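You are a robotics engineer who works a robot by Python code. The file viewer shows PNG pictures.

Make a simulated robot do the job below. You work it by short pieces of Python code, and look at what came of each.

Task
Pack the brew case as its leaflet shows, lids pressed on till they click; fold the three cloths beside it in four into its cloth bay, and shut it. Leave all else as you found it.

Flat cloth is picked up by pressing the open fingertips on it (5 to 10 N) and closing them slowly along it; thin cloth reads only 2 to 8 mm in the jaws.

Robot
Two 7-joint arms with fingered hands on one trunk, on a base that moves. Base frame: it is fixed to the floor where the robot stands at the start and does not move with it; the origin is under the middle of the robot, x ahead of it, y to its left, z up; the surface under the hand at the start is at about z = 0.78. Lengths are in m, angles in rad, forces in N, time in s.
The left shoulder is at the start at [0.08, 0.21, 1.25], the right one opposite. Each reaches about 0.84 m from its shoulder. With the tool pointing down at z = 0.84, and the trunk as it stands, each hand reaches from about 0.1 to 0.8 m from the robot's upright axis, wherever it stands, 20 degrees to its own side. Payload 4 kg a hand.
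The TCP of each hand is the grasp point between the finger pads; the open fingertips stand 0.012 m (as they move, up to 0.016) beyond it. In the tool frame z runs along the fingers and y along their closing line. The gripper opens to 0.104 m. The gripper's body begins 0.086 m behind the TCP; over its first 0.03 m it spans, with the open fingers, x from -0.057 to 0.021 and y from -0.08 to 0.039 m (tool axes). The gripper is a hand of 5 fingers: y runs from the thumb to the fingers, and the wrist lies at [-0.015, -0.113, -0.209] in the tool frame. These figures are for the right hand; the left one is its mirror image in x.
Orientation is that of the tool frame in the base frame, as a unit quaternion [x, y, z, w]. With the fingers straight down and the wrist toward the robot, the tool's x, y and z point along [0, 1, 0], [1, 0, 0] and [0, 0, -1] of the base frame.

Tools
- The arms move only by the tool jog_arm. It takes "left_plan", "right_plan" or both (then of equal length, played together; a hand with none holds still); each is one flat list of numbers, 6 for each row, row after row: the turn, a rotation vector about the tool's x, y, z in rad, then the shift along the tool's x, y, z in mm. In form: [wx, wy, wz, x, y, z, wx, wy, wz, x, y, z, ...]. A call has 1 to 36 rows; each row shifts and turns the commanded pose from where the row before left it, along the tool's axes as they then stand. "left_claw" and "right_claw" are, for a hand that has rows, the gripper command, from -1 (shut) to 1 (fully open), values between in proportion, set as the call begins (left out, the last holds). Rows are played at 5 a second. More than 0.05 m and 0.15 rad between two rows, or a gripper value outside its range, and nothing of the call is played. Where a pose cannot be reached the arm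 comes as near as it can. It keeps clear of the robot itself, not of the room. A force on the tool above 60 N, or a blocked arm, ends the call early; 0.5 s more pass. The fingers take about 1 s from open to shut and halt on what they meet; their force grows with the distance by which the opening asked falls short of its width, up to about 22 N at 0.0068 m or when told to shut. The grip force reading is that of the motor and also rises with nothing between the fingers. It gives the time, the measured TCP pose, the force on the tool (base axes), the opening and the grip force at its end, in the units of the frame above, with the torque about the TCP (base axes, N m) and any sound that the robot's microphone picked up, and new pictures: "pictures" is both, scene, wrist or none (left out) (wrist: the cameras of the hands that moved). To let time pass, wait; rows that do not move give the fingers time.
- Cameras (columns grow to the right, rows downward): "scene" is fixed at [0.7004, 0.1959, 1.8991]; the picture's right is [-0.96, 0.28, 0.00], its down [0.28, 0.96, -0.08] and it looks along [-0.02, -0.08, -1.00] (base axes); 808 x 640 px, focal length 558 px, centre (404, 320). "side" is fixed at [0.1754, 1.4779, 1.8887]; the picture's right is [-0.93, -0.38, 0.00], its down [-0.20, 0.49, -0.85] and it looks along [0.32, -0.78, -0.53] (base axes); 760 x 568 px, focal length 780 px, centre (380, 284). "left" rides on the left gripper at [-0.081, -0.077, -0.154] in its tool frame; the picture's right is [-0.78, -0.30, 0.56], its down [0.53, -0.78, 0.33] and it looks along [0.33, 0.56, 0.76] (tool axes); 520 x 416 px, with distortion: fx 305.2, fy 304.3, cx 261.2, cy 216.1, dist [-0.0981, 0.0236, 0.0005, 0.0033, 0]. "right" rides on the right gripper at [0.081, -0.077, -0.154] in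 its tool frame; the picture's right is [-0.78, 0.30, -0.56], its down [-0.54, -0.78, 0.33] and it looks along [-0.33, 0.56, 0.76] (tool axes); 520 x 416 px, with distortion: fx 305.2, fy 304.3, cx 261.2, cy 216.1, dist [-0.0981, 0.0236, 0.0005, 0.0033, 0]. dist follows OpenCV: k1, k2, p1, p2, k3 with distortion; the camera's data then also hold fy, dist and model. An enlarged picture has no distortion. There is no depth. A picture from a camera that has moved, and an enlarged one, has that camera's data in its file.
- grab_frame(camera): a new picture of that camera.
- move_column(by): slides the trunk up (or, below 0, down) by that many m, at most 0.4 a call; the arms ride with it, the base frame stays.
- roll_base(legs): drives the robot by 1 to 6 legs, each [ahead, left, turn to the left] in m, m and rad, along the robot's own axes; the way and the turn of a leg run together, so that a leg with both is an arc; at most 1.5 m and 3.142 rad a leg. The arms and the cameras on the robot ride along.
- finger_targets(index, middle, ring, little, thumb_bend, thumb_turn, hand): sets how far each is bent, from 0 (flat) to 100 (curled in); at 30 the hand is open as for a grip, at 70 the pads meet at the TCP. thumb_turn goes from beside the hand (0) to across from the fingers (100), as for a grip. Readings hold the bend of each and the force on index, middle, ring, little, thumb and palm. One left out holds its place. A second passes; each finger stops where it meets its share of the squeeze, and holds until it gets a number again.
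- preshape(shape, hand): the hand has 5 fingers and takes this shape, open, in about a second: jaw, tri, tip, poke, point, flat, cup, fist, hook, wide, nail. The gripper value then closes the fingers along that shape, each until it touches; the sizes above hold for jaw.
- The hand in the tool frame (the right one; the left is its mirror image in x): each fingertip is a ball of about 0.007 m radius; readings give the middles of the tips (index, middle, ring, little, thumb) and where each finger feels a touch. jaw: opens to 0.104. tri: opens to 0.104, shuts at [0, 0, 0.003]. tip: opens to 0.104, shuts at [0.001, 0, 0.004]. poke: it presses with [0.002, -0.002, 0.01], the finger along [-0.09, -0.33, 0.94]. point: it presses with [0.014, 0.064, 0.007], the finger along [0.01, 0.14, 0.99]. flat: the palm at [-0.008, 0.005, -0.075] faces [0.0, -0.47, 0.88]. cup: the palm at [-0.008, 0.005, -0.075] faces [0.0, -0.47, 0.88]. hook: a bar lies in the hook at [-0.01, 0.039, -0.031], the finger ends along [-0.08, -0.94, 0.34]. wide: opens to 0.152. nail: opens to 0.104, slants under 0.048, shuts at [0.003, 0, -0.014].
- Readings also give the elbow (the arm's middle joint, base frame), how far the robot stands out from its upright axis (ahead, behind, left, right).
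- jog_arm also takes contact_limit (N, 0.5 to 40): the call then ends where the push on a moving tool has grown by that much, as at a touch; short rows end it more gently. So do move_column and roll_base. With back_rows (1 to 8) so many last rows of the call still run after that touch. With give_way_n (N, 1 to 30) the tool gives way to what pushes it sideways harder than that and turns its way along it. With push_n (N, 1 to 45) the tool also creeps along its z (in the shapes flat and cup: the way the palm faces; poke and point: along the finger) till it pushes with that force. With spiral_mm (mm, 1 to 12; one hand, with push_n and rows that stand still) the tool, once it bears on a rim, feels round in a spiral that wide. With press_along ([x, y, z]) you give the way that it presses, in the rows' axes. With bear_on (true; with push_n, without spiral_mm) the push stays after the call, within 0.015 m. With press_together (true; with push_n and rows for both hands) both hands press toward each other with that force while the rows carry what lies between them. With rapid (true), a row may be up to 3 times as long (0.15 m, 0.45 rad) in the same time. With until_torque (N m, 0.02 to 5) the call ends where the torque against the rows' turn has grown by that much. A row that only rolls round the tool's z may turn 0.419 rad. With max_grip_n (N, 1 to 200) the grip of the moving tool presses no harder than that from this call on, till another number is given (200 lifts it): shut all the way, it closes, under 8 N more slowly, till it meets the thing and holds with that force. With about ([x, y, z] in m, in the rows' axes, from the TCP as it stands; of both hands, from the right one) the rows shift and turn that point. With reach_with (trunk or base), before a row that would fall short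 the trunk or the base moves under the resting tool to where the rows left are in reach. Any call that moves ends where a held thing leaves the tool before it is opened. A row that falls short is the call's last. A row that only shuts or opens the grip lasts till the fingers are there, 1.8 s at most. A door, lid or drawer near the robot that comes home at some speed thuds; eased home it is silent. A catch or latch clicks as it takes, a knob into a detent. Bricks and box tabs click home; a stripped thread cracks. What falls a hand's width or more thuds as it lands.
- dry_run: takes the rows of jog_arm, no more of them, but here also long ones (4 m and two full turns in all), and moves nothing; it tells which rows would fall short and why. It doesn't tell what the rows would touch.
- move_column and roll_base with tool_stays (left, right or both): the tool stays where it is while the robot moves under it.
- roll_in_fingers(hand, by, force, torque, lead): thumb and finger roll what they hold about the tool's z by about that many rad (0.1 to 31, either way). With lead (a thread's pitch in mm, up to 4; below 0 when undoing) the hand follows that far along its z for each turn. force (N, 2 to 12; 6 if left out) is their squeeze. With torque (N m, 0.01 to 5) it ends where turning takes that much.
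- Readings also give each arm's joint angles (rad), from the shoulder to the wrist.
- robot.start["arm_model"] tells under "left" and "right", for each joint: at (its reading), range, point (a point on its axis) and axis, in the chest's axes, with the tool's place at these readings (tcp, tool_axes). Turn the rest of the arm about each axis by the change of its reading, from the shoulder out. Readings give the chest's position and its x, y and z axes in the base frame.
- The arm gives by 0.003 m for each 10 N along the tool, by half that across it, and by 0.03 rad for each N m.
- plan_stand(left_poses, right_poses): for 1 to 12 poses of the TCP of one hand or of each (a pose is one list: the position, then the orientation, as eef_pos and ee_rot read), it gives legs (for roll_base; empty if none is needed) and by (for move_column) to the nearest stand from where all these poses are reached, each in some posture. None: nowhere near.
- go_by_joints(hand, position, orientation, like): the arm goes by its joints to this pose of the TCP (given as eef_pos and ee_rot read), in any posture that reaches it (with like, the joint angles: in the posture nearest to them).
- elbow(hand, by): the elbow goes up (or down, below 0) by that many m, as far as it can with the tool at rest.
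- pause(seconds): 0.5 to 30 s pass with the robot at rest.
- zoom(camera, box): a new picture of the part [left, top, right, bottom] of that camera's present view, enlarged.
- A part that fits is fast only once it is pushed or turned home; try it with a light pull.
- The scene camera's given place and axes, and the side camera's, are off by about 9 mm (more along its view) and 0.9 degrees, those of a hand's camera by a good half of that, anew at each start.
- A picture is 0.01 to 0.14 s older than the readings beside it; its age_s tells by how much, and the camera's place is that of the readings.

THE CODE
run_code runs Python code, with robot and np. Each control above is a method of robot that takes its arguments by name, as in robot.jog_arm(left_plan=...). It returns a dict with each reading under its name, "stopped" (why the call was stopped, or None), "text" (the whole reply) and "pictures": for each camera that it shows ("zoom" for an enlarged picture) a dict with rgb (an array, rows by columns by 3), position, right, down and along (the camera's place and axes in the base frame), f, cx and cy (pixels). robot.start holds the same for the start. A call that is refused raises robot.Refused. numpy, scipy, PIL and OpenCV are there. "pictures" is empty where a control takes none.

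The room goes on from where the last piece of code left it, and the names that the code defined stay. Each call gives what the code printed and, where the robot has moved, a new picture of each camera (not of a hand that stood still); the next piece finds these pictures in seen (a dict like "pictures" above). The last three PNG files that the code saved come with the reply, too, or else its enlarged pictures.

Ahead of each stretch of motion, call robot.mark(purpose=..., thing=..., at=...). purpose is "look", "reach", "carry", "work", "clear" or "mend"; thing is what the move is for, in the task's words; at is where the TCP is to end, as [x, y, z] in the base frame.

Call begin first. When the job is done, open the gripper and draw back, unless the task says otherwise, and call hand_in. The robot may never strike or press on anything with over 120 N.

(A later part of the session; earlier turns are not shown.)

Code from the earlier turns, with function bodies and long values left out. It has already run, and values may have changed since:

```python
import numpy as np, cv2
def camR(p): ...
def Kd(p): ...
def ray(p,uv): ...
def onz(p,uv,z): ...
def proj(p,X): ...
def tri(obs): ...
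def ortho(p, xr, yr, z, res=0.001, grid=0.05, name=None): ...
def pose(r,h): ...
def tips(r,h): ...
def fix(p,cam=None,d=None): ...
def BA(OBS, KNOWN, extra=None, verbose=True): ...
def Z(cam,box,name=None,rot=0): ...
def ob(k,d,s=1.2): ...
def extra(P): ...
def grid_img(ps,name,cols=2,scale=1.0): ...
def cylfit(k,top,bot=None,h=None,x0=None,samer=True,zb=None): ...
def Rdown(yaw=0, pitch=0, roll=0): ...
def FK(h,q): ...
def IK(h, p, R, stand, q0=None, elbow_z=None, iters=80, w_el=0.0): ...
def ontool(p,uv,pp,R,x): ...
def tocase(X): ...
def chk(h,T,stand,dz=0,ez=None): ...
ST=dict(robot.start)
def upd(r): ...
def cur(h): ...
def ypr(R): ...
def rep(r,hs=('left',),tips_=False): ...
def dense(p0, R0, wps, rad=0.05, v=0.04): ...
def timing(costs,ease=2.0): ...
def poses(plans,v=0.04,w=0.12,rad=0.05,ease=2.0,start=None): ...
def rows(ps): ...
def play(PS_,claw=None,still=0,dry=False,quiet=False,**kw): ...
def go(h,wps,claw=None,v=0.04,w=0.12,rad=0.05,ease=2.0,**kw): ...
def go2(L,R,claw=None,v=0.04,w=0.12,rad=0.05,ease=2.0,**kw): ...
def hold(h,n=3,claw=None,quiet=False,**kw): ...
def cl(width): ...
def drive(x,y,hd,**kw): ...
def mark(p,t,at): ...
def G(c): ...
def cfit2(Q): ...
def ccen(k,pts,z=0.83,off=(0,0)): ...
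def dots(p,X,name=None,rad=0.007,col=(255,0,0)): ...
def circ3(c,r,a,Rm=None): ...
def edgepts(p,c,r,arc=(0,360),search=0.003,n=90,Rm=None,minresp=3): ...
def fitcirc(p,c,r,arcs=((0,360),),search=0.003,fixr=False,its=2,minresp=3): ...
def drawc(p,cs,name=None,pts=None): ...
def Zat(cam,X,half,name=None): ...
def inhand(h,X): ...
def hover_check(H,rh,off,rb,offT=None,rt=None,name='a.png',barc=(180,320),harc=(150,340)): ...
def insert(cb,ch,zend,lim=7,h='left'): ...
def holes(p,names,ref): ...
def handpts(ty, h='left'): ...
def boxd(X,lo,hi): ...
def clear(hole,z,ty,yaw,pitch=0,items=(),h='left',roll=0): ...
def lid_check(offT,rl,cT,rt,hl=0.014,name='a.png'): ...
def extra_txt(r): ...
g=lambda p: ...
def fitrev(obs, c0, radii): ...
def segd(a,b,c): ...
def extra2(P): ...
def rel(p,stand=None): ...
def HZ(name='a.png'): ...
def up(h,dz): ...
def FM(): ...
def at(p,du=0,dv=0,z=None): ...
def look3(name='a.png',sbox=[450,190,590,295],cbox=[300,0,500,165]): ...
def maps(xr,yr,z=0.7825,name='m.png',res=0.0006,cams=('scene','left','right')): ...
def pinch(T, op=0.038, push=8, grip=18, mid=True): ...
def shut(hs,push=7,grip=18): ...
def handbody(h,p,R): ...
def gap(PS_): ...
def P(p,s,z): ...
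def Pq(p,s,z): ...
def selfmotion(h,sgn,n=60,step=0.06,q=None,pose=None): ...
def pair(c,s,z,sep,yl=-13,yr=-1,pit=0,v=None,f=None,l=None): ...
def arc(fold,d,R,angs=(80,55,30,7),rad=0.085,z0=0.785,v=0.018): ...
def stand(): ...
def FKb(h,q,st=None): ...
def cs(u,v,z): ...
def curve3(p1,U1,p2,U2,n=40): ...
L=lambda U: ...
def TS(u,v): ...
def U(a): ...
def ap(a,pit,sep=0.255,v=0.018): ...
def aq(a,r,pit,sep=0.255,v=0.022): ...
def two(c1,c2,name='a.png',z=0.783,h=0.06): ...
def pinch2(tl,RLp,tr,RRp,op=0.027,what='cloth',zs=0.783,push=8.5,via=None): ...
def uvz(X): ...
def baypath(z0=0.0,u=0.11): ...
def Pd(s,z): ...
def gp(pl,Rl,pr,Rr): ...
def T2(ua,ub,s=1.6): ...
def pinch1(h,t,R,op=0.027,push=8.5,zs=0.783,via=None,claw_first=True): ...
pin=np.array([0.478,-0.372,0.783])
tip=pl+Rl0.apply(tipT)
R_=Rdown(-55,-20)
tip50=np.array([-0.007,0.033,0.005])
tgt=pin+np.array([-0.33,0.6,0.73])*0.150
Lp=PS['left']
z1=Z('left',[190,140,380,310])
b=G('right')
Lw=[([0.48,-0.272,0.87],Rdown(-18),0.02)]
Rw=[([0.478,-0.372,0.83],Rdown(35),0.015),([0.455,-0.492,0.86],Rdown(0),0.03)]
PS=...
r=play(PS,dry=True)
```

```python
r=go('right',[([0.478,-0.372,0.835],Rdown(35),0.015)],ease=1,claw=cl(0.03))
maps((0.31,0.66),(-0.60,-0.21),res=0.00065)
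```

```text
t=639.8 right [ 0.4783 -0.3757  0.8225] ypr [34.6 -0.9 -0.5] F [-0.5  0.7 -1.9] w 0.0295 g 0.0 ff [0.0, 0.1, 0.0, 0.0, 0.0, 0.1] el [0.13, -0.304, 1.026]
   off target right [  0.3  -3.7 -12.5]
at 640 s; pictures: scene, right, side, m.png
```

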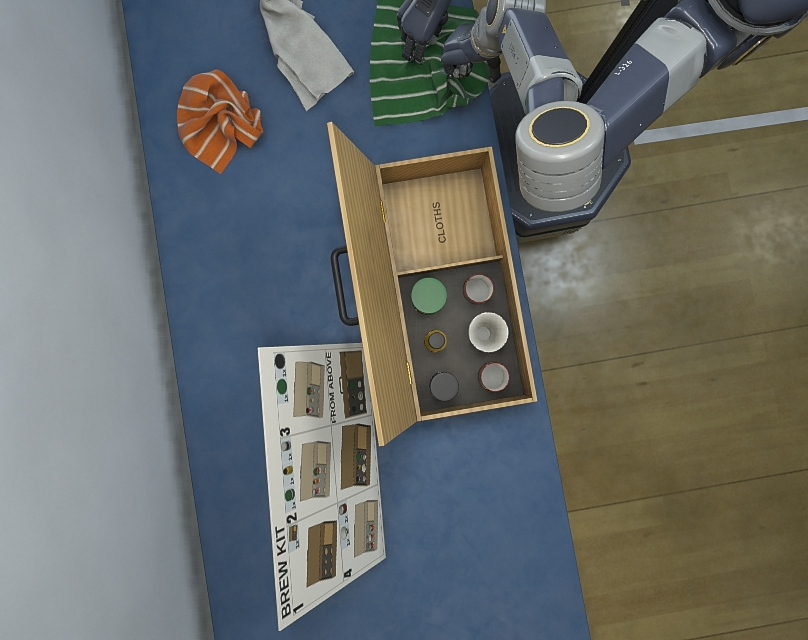

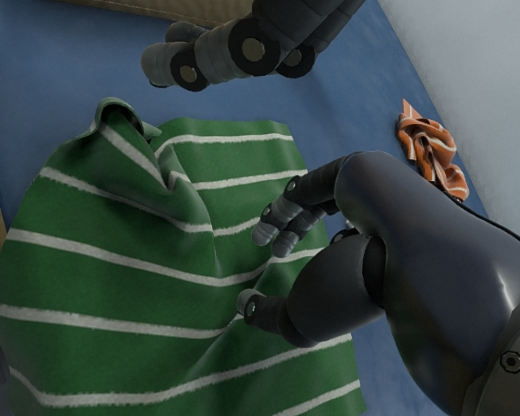

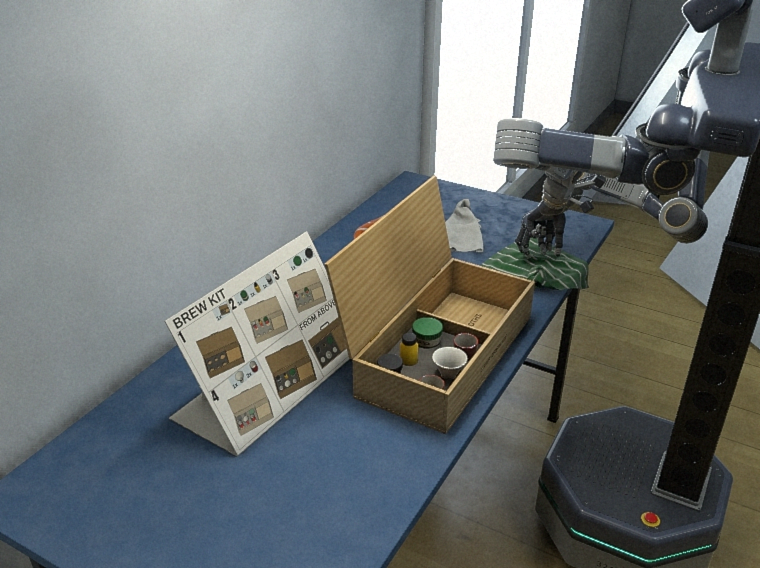

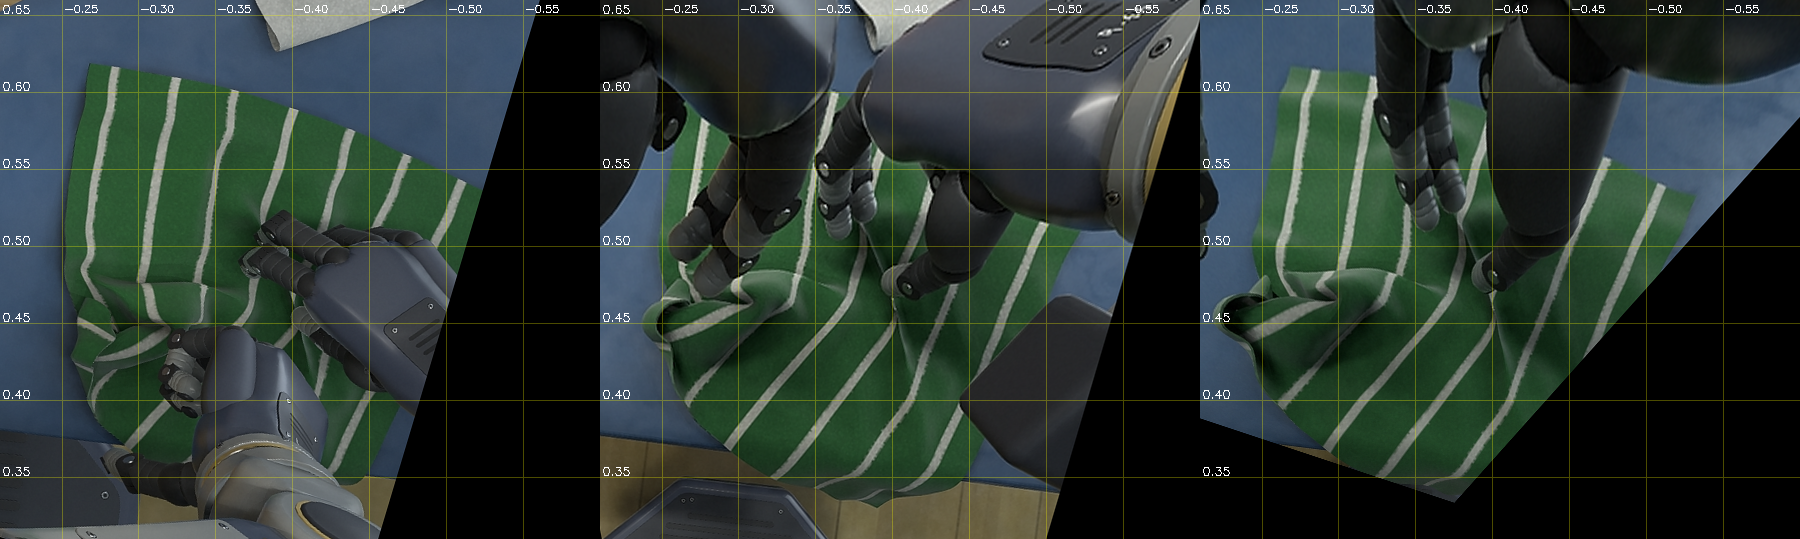

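```python
tl=np.array([0.619,-0.268])+0.029*np.array([-0.99,0.14])+0.02*np.array([-0.14,-0.99])
tr=np.array([0.533,-0.535])+0.029*np.array([-0.91,0.41])+0.02*np.array([0.41,0.91])
print(tl,tr,np.linalg.norm(tl-tr))
mark('reach','green cloth (two far corners)',[*((tl+tr)/2),0.79])
Rl=Rdown(-17); Rr=Rdown(-14)
PS=poses({'left':[([0.47,-0.26,0.90],Rdown(-42,-12),0.02),([*tl,0.835],Rl,0.03)],'right':[([0.49,-0.44,0.85],Rdown(15),0.025),([*tr,0.835],Rr,0.025)]},rad=0.04,ease=1.5); gap(PS); r=play(PS,dry=True)
gm=min(gp(a_[0],a_[1],b_[0],b_[1]) for a_,b_ in zip(PS['left'],PS['right']))
if 'every row' in r['text'] and gm>0.012:
    play(PS,claw={'left':cl(0.027),'right':cl(0.027)})
    two((0.595,-0.28),(0.515,-0.51))
```

```text
[ 0.5875 -0.2837] [ 0.5148 -0.5049] 0.2328058231660025
hand gap 0.018, tcp distance 0.160..0.233
dry 9 rows: every row is in reach
t=642.5 left [ 0.5862 -0.2826  0.836 ] ypr [-16.8   0.1   0.1] F [0.1 2.  1.5] w 0.0271 g 0.0 ff [0.1, 0.0, 0.1, 0.0, 0.1, 0.1] el [0.461, 0.036, 1.173]
t=642.5 right [ 0.515  -0.5049  0.8345] ypr [-13.6  -0.3  -0.2] F [-0.9  1.3 -2.2] w 0.0284 g 0.1 ff [0.0, 0.0, 0.1, 0.1, 0.0, 0.0] el [0.179, -0.288, 1.043]
   off target left [-1.3  1.1  1. ]
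at 643 s; pictures: scene, right, left, side, a.png
```

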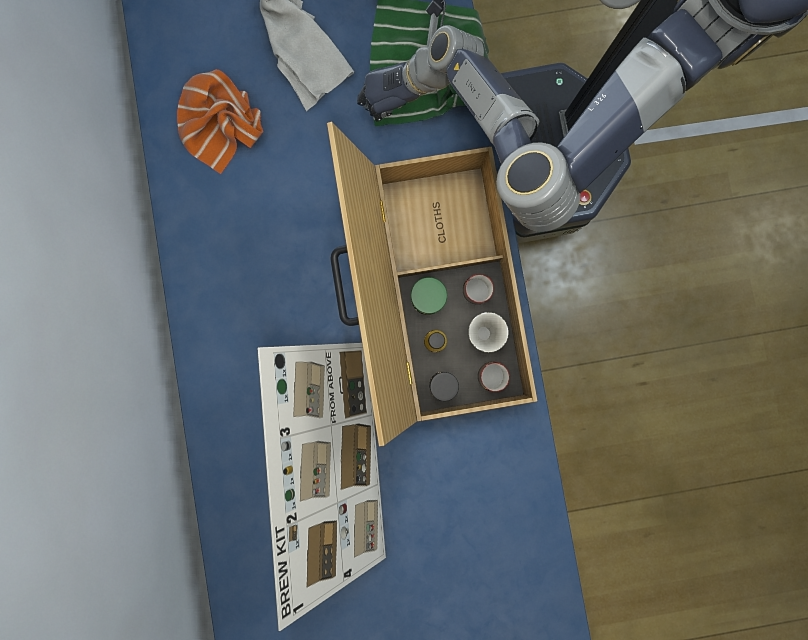

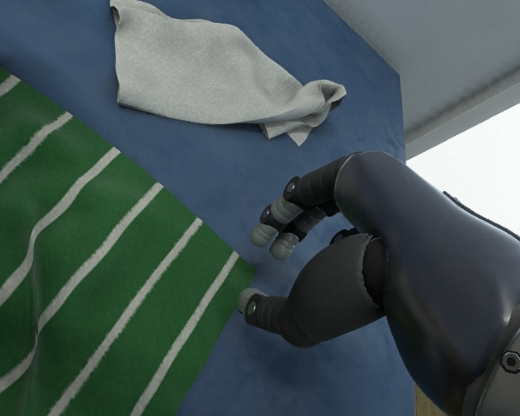

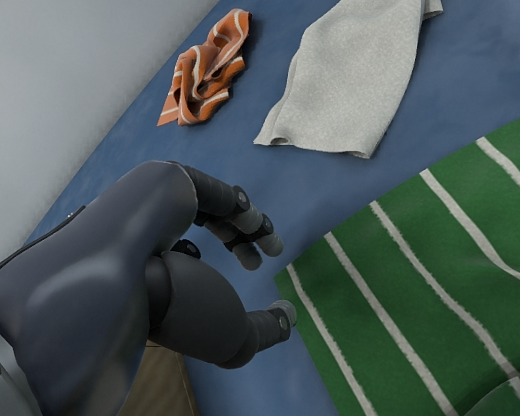

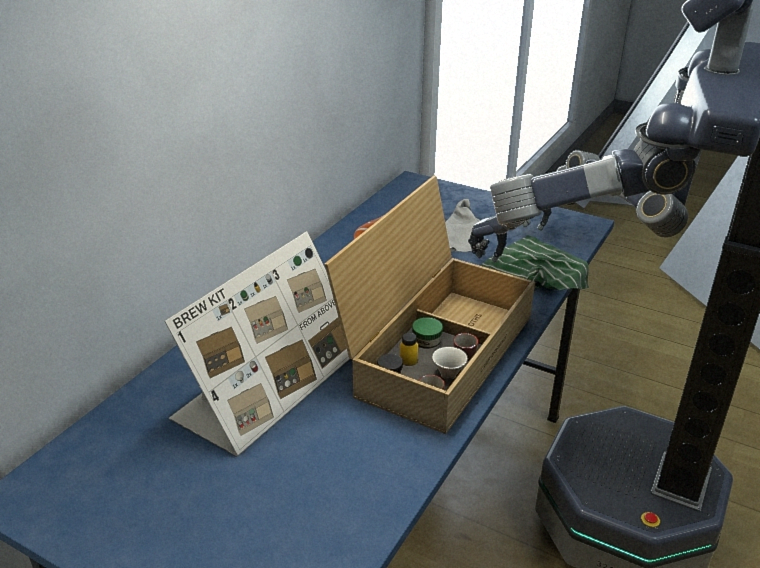

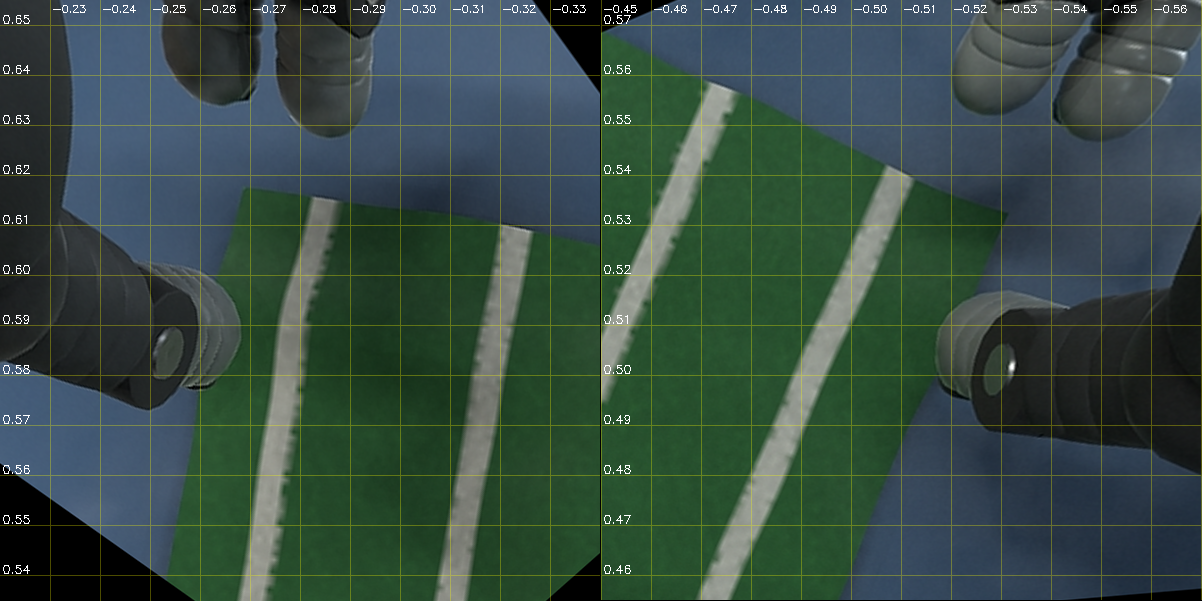

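```python
def pinch2b(tl,RL,tr,RR,op=0.027,zs=0.783,push=8.5,mingap=0.008):
    pl={'left':[([*tl,zs+0.03],RL,0.02),([*tl,zs+0.015],RL,0.012)],'right':[([*tr,zs+0.03],RR,0.02),([*tr,zs+0.015],RR,0.012)]}
    PS=poses(pl,rad=0.012,ease=1.2)
    if not ok(PS,mingap): return False
    hs=['left','right']
    play(PS,claw={h:cl(op) for h in hs},quiet=True,max_grip_n=200)
    hold(hs,6,push_n=push,quiet=True)
    hold(hs,2,claw=cl(op*0.48),push_n=push,quiet=True)
    hold(hs,3,claw=-1,push_n=6,max_grip_n=18); return True
def ok(PS,mingap=0.01):
    gm=9
    if 'left' in PS and 'right' in PS: gm=min(gp(a_[0],a_[1],b_[0],b_[1]) for a_,b_ in zip(PS['left'],PS['right'])); gap(PS)
    else:
        h=list(PS)[0]; o=cur('right' if h=='left' else 'left')
        gm=min((gp(a_[0],a_[1],*o) if h=='left' else gp(*o,a_[0],a_[1])) for a_ in PS[h]); print('gap %.3f'%gm)
    r=play(PS,dry=True)
    return ('every row' in r['text']) and gm>mingap
print(pinch2b((0.586,-0.2825),Rdown(-18),(0.5143,-0.502),Rdown(-15)))
HZ()
```

```text
hand gap 0.016, tcp distance 0.231..0.233
dry 4 rows: every row is in reach
  * left_mean force [-0.9, 3.54, 6.14]
  * right_mean force [0.24, -1.84, 6.44]
t=648.0 left [ 0.5865 -0.2833  0.7907] ypr [-18.2   0.3  -0.2] F [-1.4  3.6  7. ] w 0.0099 g 18.2 ff [0.1, 0.0, 0.1, 0.0, 0.1, 0.0] el [0.454, 0.029, 1.143]
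t=648.0 right [ 0.5153 -0.5015  0.7913] ypr [-15.2   0.6   0.2] F [ 1.1 -1.2  5.3] w 0.0051 g 18.4 ff [0.0, 0.1, 0.0, 0.0, 0.0, 0.1] el [0.169, -0.297, 1.034]
True
at 648 s; pictures: scene, right, left, side, a.png
```

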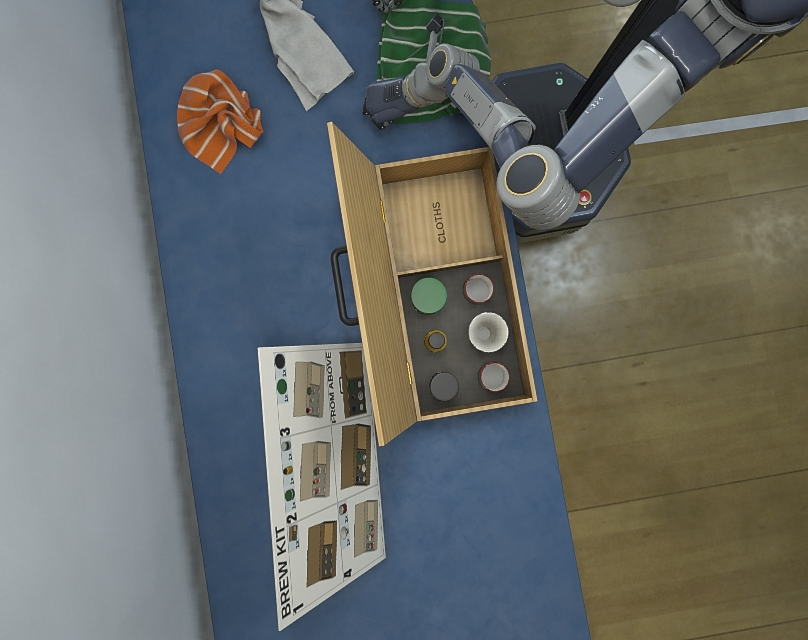

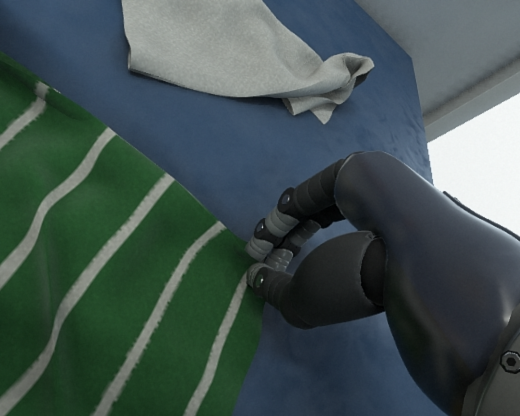

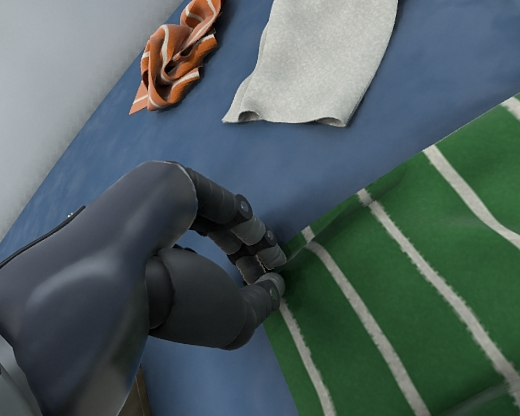

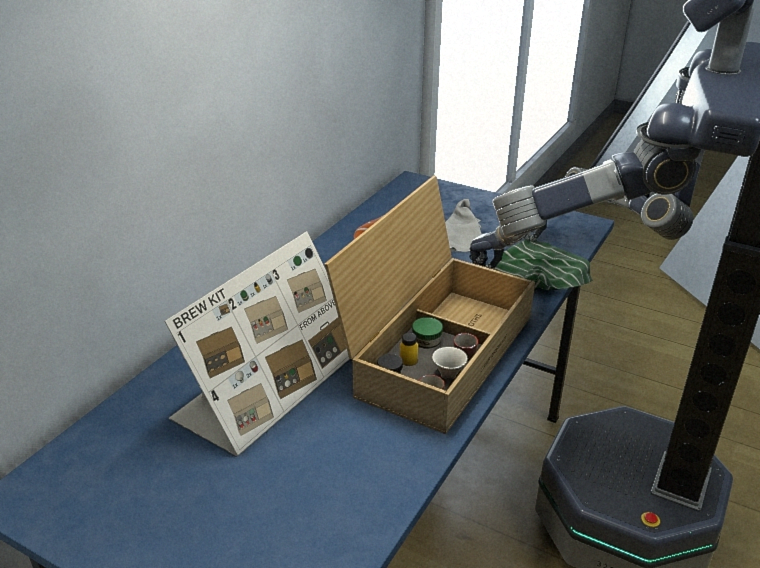

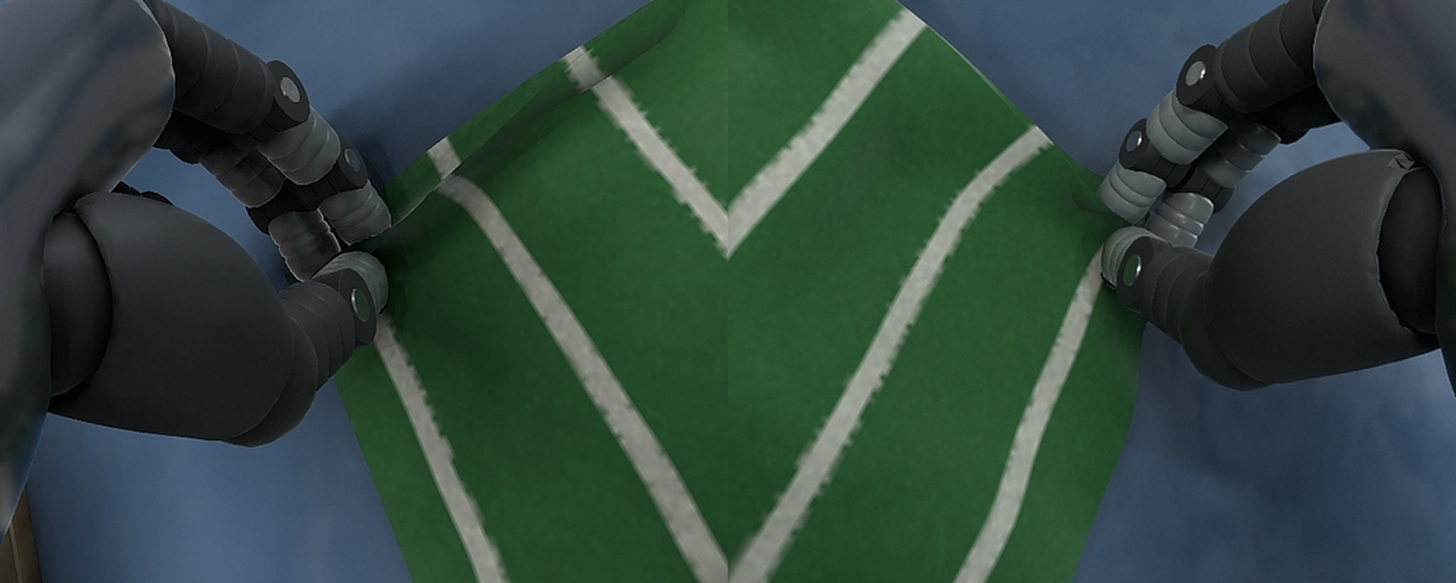

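```python
C0=(0.405,-0.385)
mark('work','green cloth (hang it flat)',[0.405,-0.385,1.06])
Lw=[([0.575,-0.281,0.85],Rdown(-18),0.02),(pair(C0,0,1.062,0.233,-11,-3,-10)[0][:2]+(0.04,))]
Rw=[([0.512,-0.502,0.85],Rdown(-13),0.02),(pair(C0,0,1.062,0.233,-11,-3,-10)[1][:2]+(0.04,))]
PS=poses({'left':Lw,'right':Rw},rad=0.05,ease=2)
if ok(PS):
    play(PS)
    a=G('left'); b=G('right'); grid_img([a,b],'a.png',cols=2,scale=1.6)
```

```text
hand gap 0.016, tcp distance 0.230..0.233
dry 12 rows: every row is in reach
t=652.2 left [ 0.4205 -0.2713  1.0597] ypr [-10.9 -10.2   0.2] F [-1.1  1.2 -1.4] w 0.007 g 17.9 ff [0.0, 0.0, 0.0, 0.0, 0.0, 0.1] el [0.472, 0.031, 1.284]
t=652.2 right [ 0.3919 -0.5026  1.0592] ypr [ -2.9 -10.4   0.1] F [ 0.2  0.4 -2.9] w 0.0037 g 17.6 ff [0.0, 0.0, 0.1, 0.0, 0.0, 0.0] el [0.257, -0.75, 1.11]
   off target left [ 1.3 -1.9 -2.3]
   off target right [ 1.1 -2.  -2.8]
at 652 s; pictures: scene, right, left, side, a.png
```

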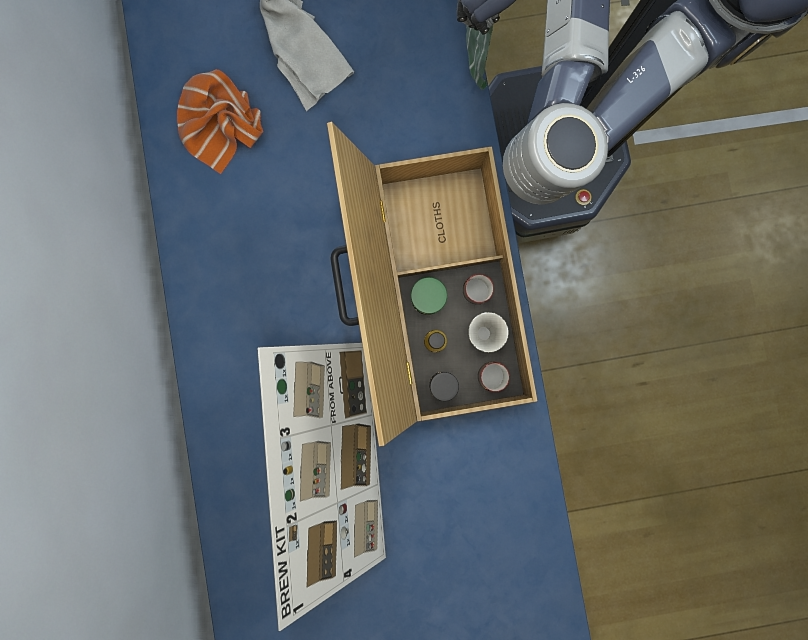

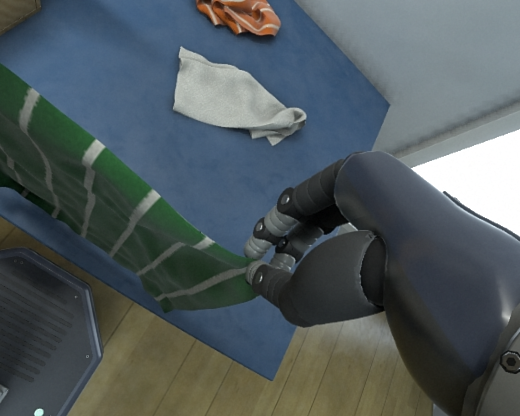

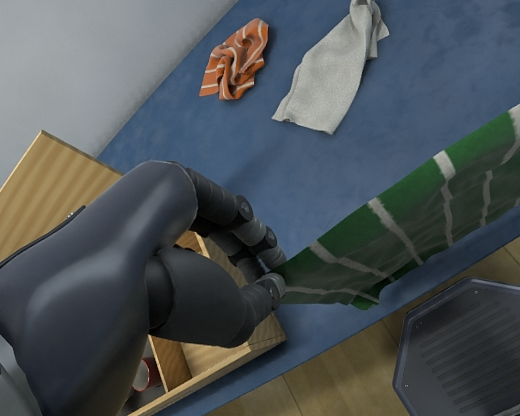

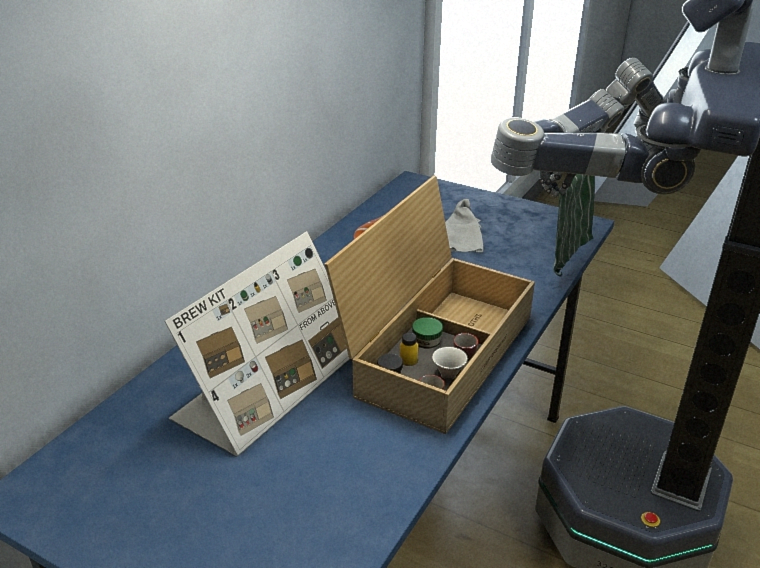

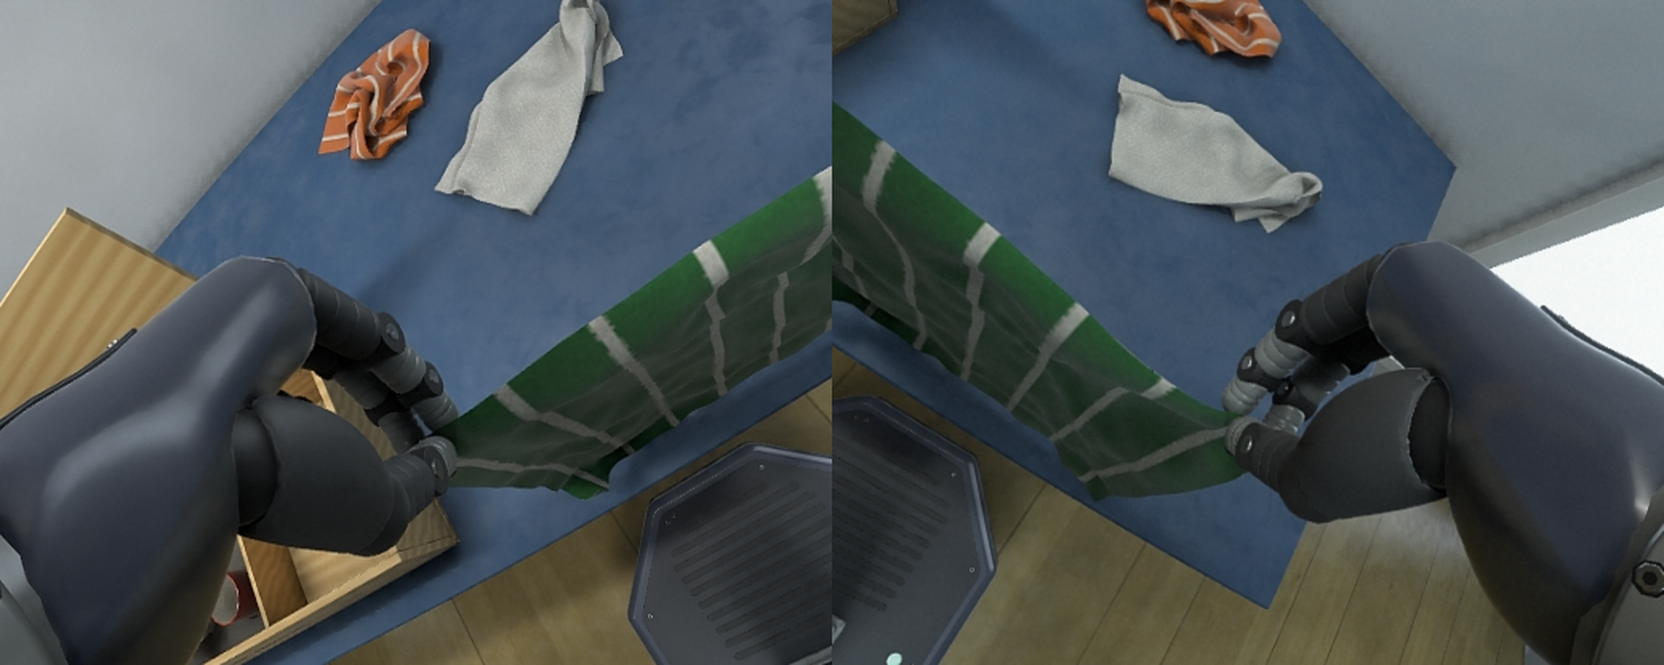

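```python
mark('work','green cloth (spread it flat)',[0.672,-0.418,0.812])
W=[pair(C0,s,z,0.234,-11,-3,p_,v) for s,z,p_,v in [(0.025,1.036,-10,0.014),(0.06,1.015,-10,0.016),(0.24,0.835,-5,0.02),(0.268,0.812,-5,0.012)]]
PS=poses({'left':[w[0] for w in W],'right':[w[1] for w in W]},rad=0.03,ease=2)
if ok(PS):
    play(PS)
    maps((0.36,0.76),(-0.60,-0.21),res=0.00065); HZ()
```

```text
hand gap 0.020, tcp distance 0.233..0.234
dry 23 rows: every row is in reach
t=657.9 left [ 0.6851 -0.2999  0.8116] ypr [-11.1  -5.2  -0. ] F [ 0.1  1.7 -1.3] w 0.007 g 18.1 ff [0.0, 0.0, 0.0, 0.1, 0.0, 0.1] el [0.474, -0.018, 1.153]
t=657.9 right [ 0.6567 -0.5334  0.811 ] ypr [-3.1 -5.1  0.3] F [-0.3  0.8  1.1] w 0.0035 g 17.9 ff [0.1, 0.1, 0.1, 0.0, 0.0, 0.0] el [0.305, -0.699, 1.077]
   off target left [-0.2  1.6 -0.4]
at 658 s; pictures: scene, right, left, side, m.png, a.png
```

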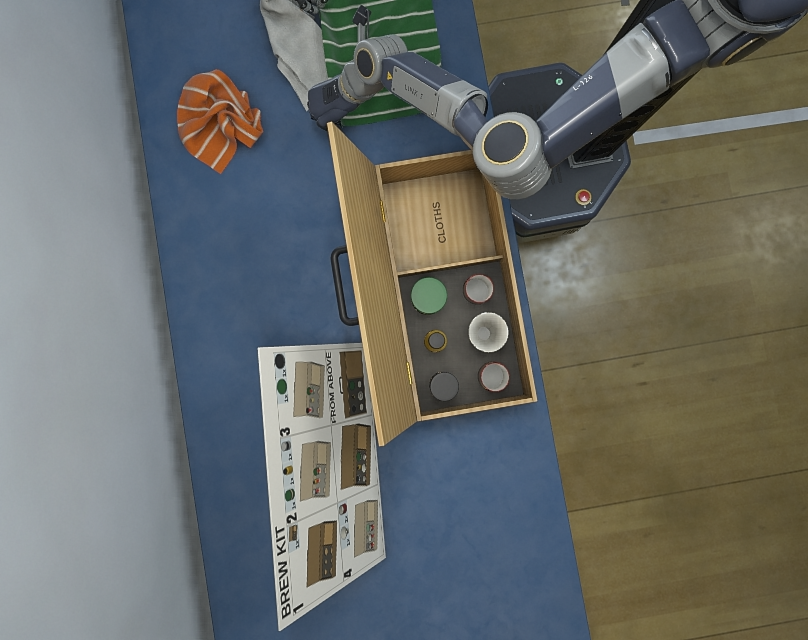

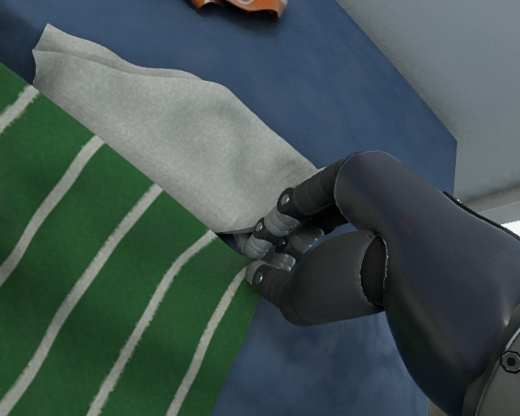

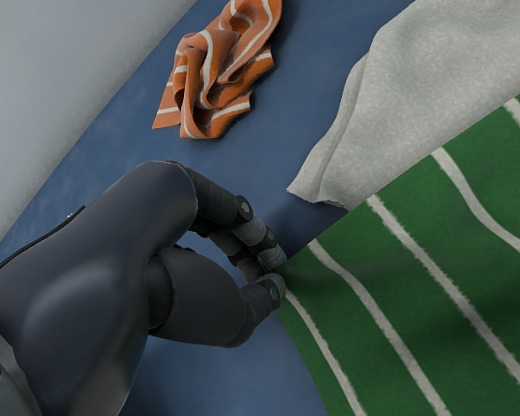

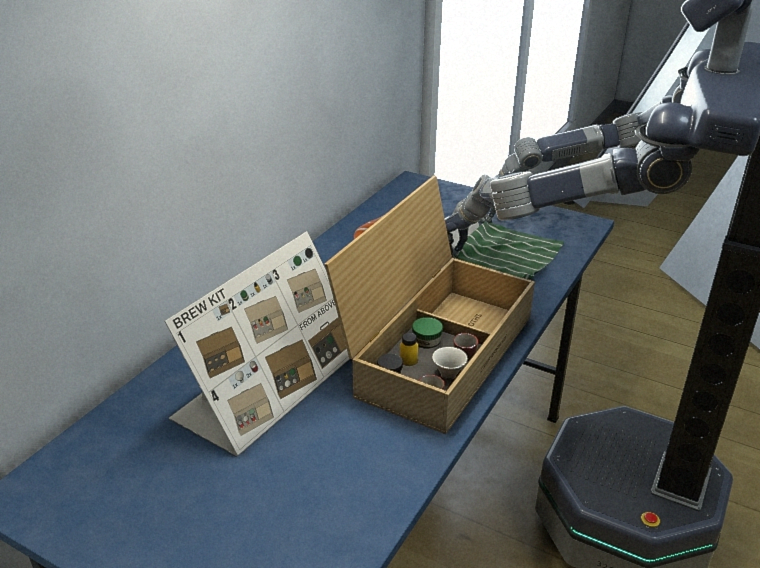

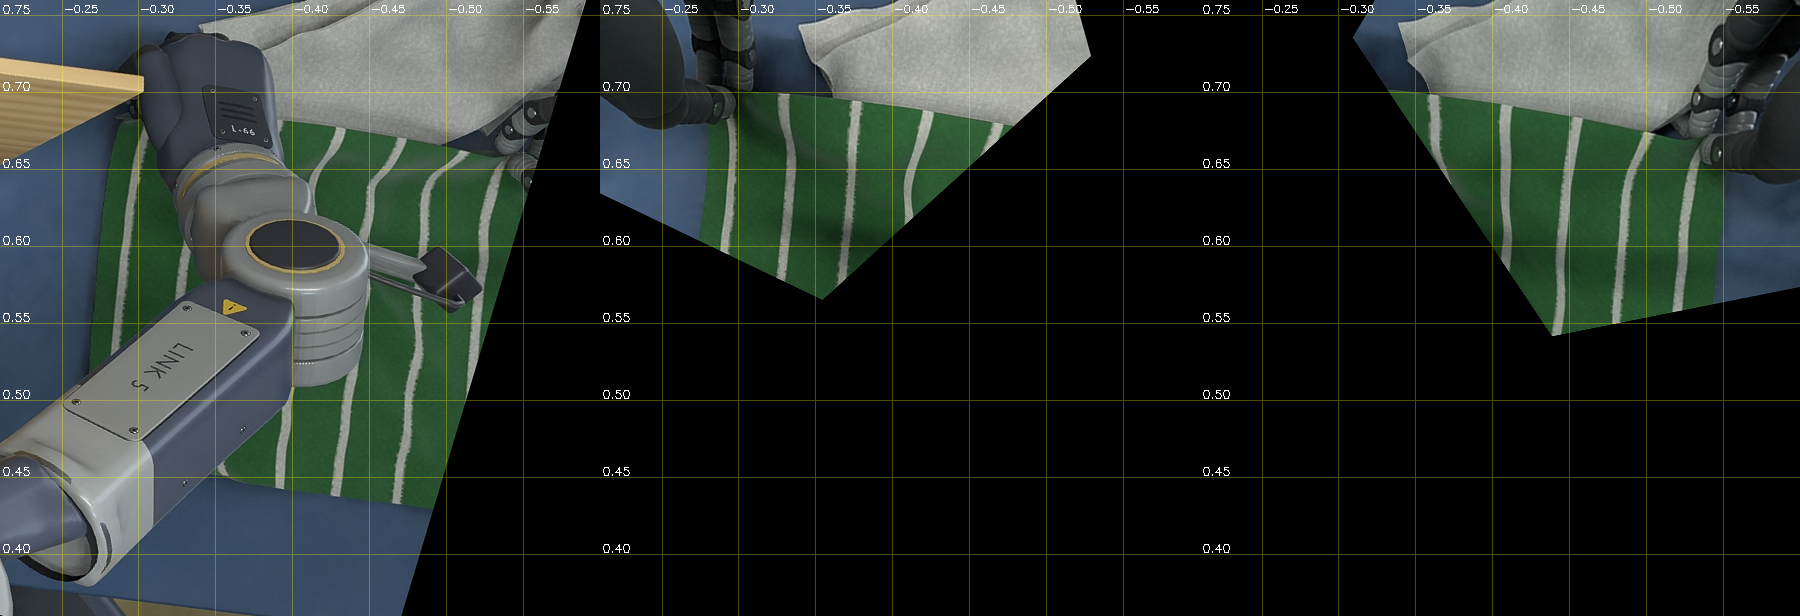

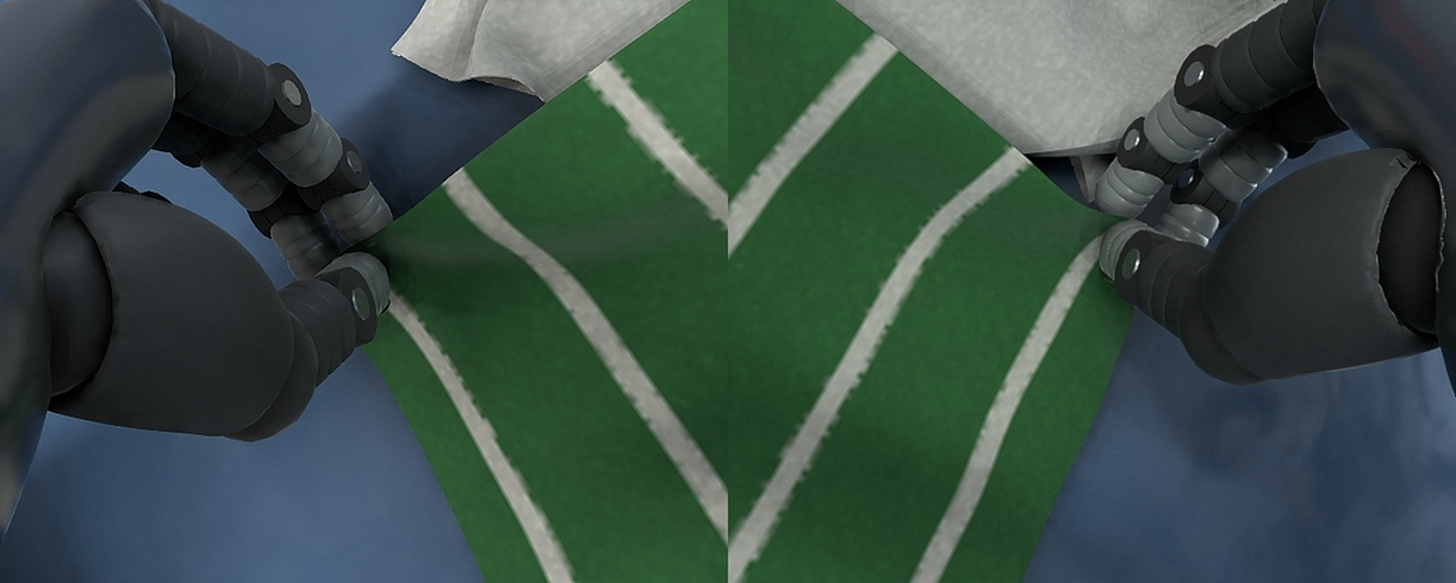

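```python
mark('clear','green cloth',[0.672,-0.418,0.835])
W=[pair(C0,s,z,0.236,-11,-3,p_,v) for s,z,p_,v in [(0.268,0.815,-5,0.002),(0.266,0.836,-3,0.008)]]
PS=poses({'left':[w[0] for w in W],'right':[w[1] for w in W]},rad=0.003,ease=1)
play(PS,claw={'left':cl(0.04),'right':cl(0.04)},max_grip_n=200)
maps((0.36,0.76),(-0.60,-0.21),res=0.00065); HZ()
```

```text
t=659.5 left [ 0.6831 -0.3     0.8365] ypr [-10.6  -3.   -0. ] F [-0.1  0.9 -0.5] w 0.0398 g 0.0 ff [0.0, 0.0, 0.0, 0.0, 0.1, 0.0] el [0.475, -0.008, 1.166]
t=659.5 right [ 0.6547 -0.5348  0.8364] ypr [-2.8 -3.1 -0.1] F [ 0.   1.  -1.9] w 0.04 g 0.0 ff [0.0, 0.0, 0.0, 0.1, 0.0, 0.1] el [0.298, -0.707, 1.081]
at 660 s; pictures: scene, right, left, side, m.png, a.png
```

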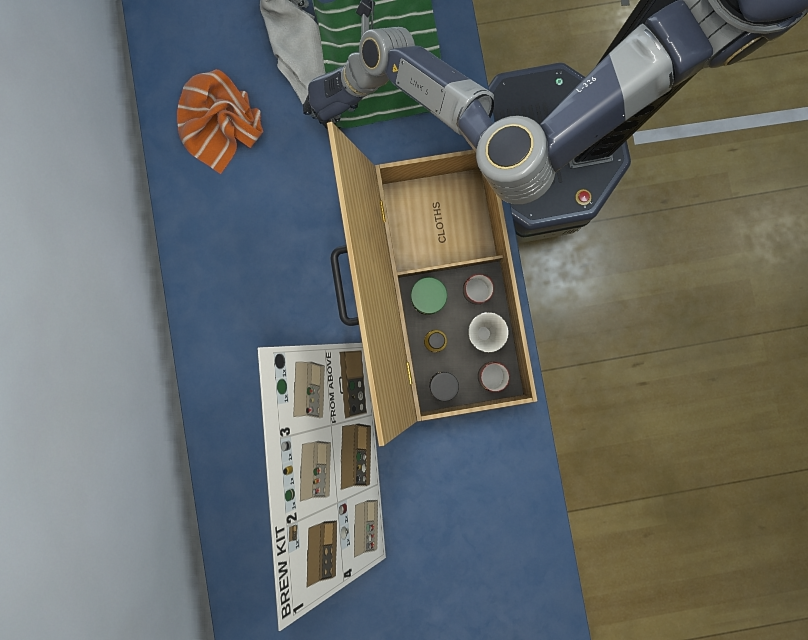

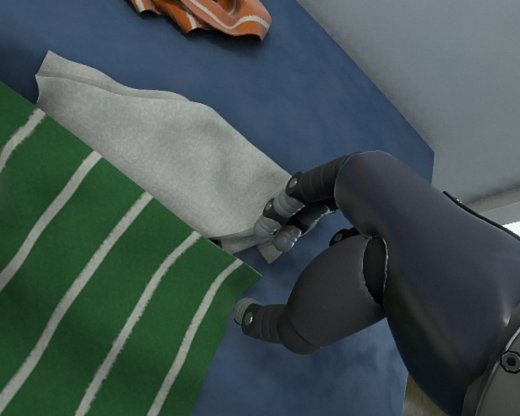

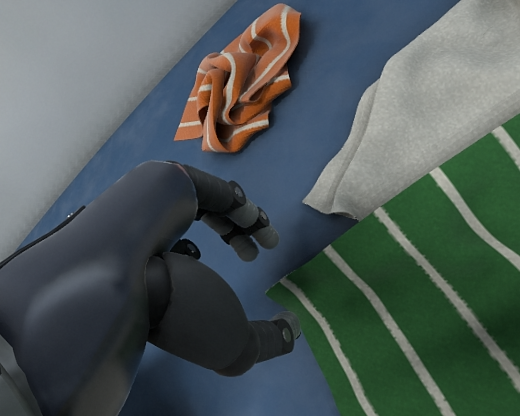

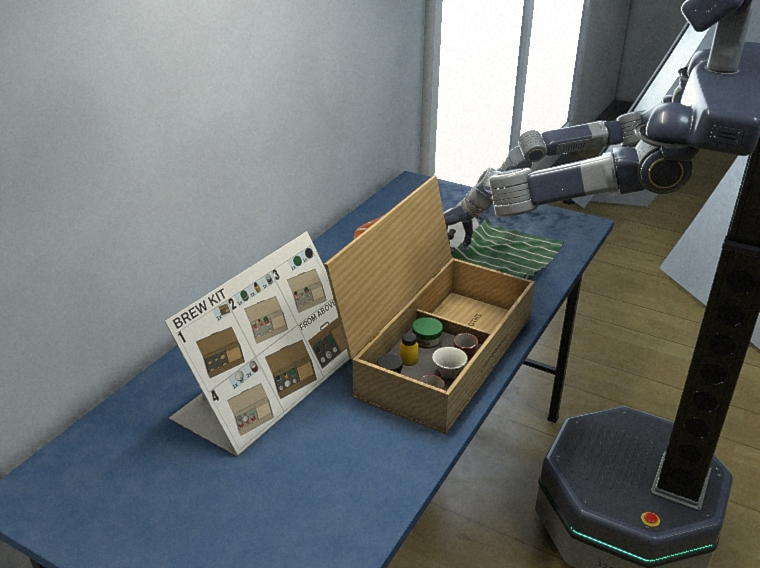

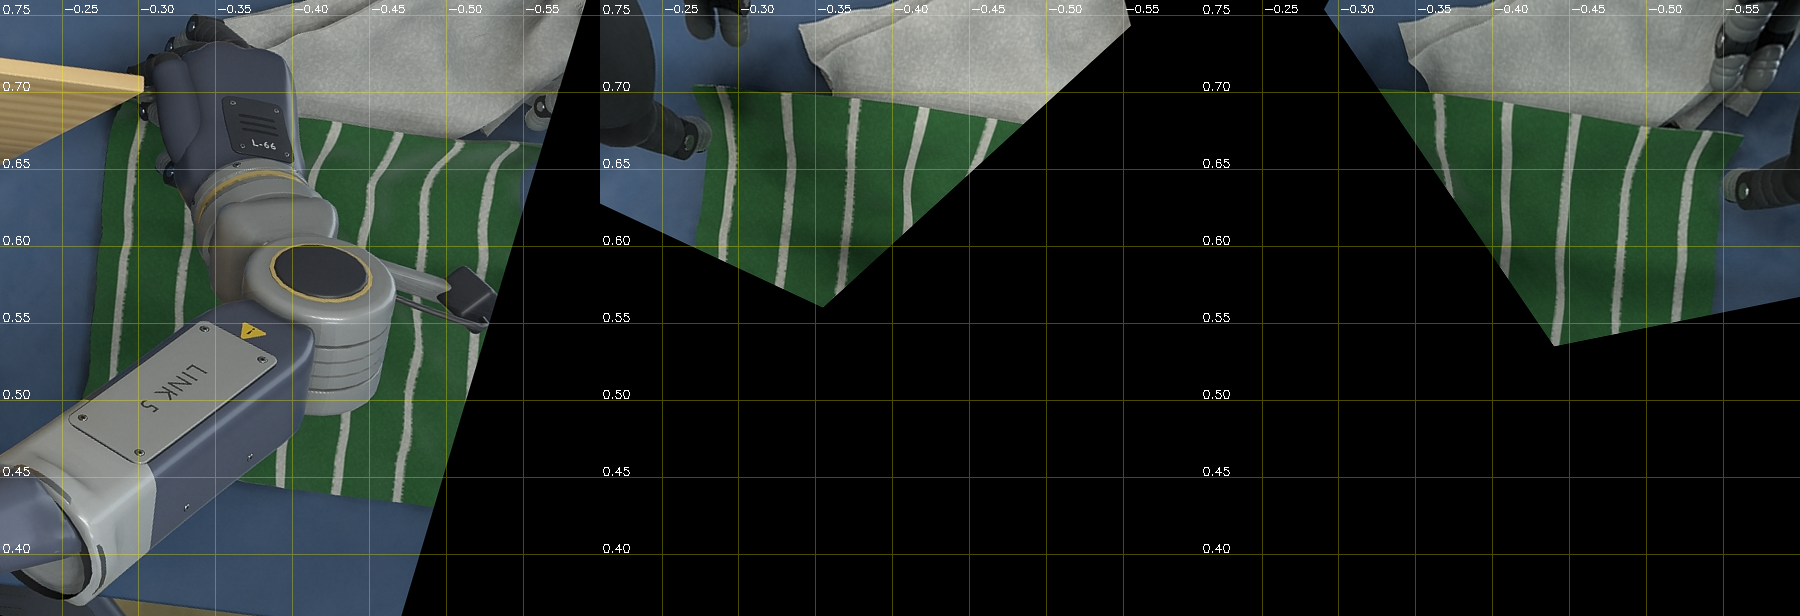

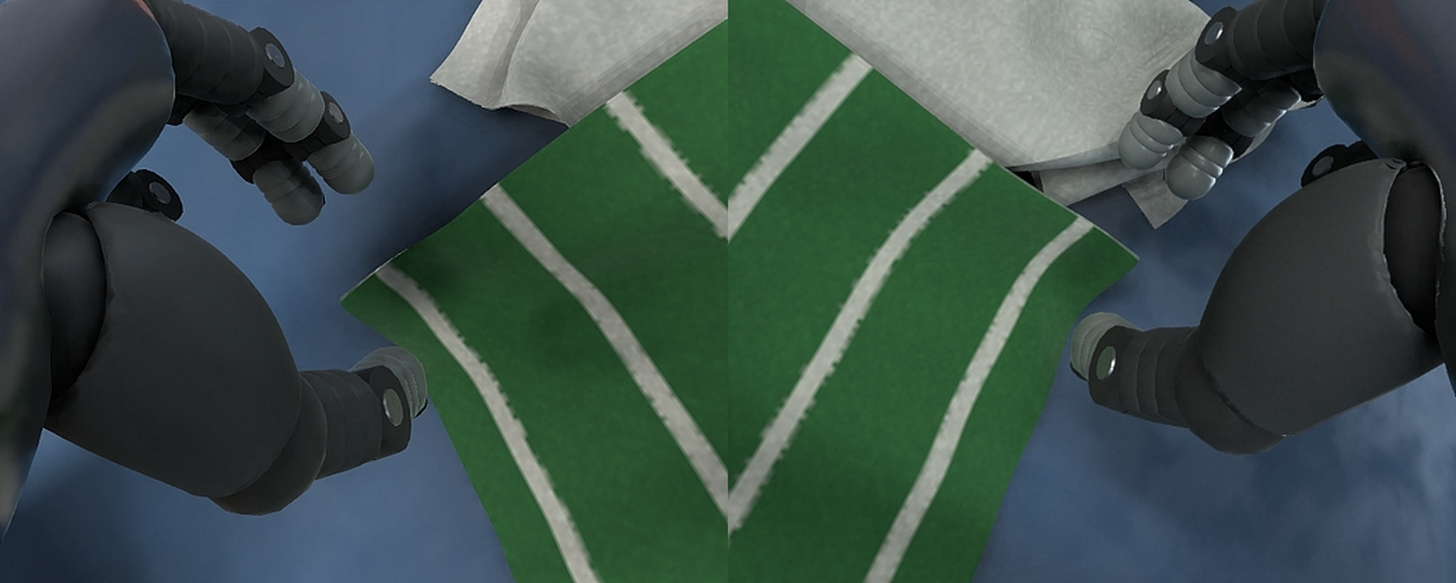

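```python
mark('reach','green cloth (midline)',[0.579,-0.41,0.79])
Rl=Rdown(-11); Rr=Rdown(-3)
PS=poses({'left':[([0.66,-0.298,0.848],Rl,0.02),([0.592,-0.296,0.845],Rl,0.025)],'right':[([0.63,-0.532,0.848],Rr,0.02),([0.566,-0.524,0.845],Rr,0.025)]},rad=0.02,ease=1.5)
if ok(PS):
    play(PS,claw={'left':cl(0.027),'right':cl(0.027)})
    maps((0.38,0.74),(-0.59,-0.22),res=0.0006)
```

```text
hand gap 0.021, tcp distance 0.229..0.237
dry 6 rows: every row is in reach
t=661.2 left [ 0.5916 -0.2958  0.8443] ypr [-11.1  -0.    0. ] F [0.4 1.4 0.4] w 0.0246 g 0.0 ff [0.1, 0.0, 0.1, 0.1, 0.0, 0.0] el [0.46, 0.025, 1.153]
t=661.2 right [ 0.5662 -0.5237  0.8448] ypr [-2.8 -0.   0. ] F [ 0.9  0.9 -1.2] w 0.0275 g 0.0 ff [0.0, 0.0, 0.0, 0.1, 0.0, 0.1] el [0.22, -0.727, 1.056]
at 661 s; pictures: scene, right, left, side, m.png
```

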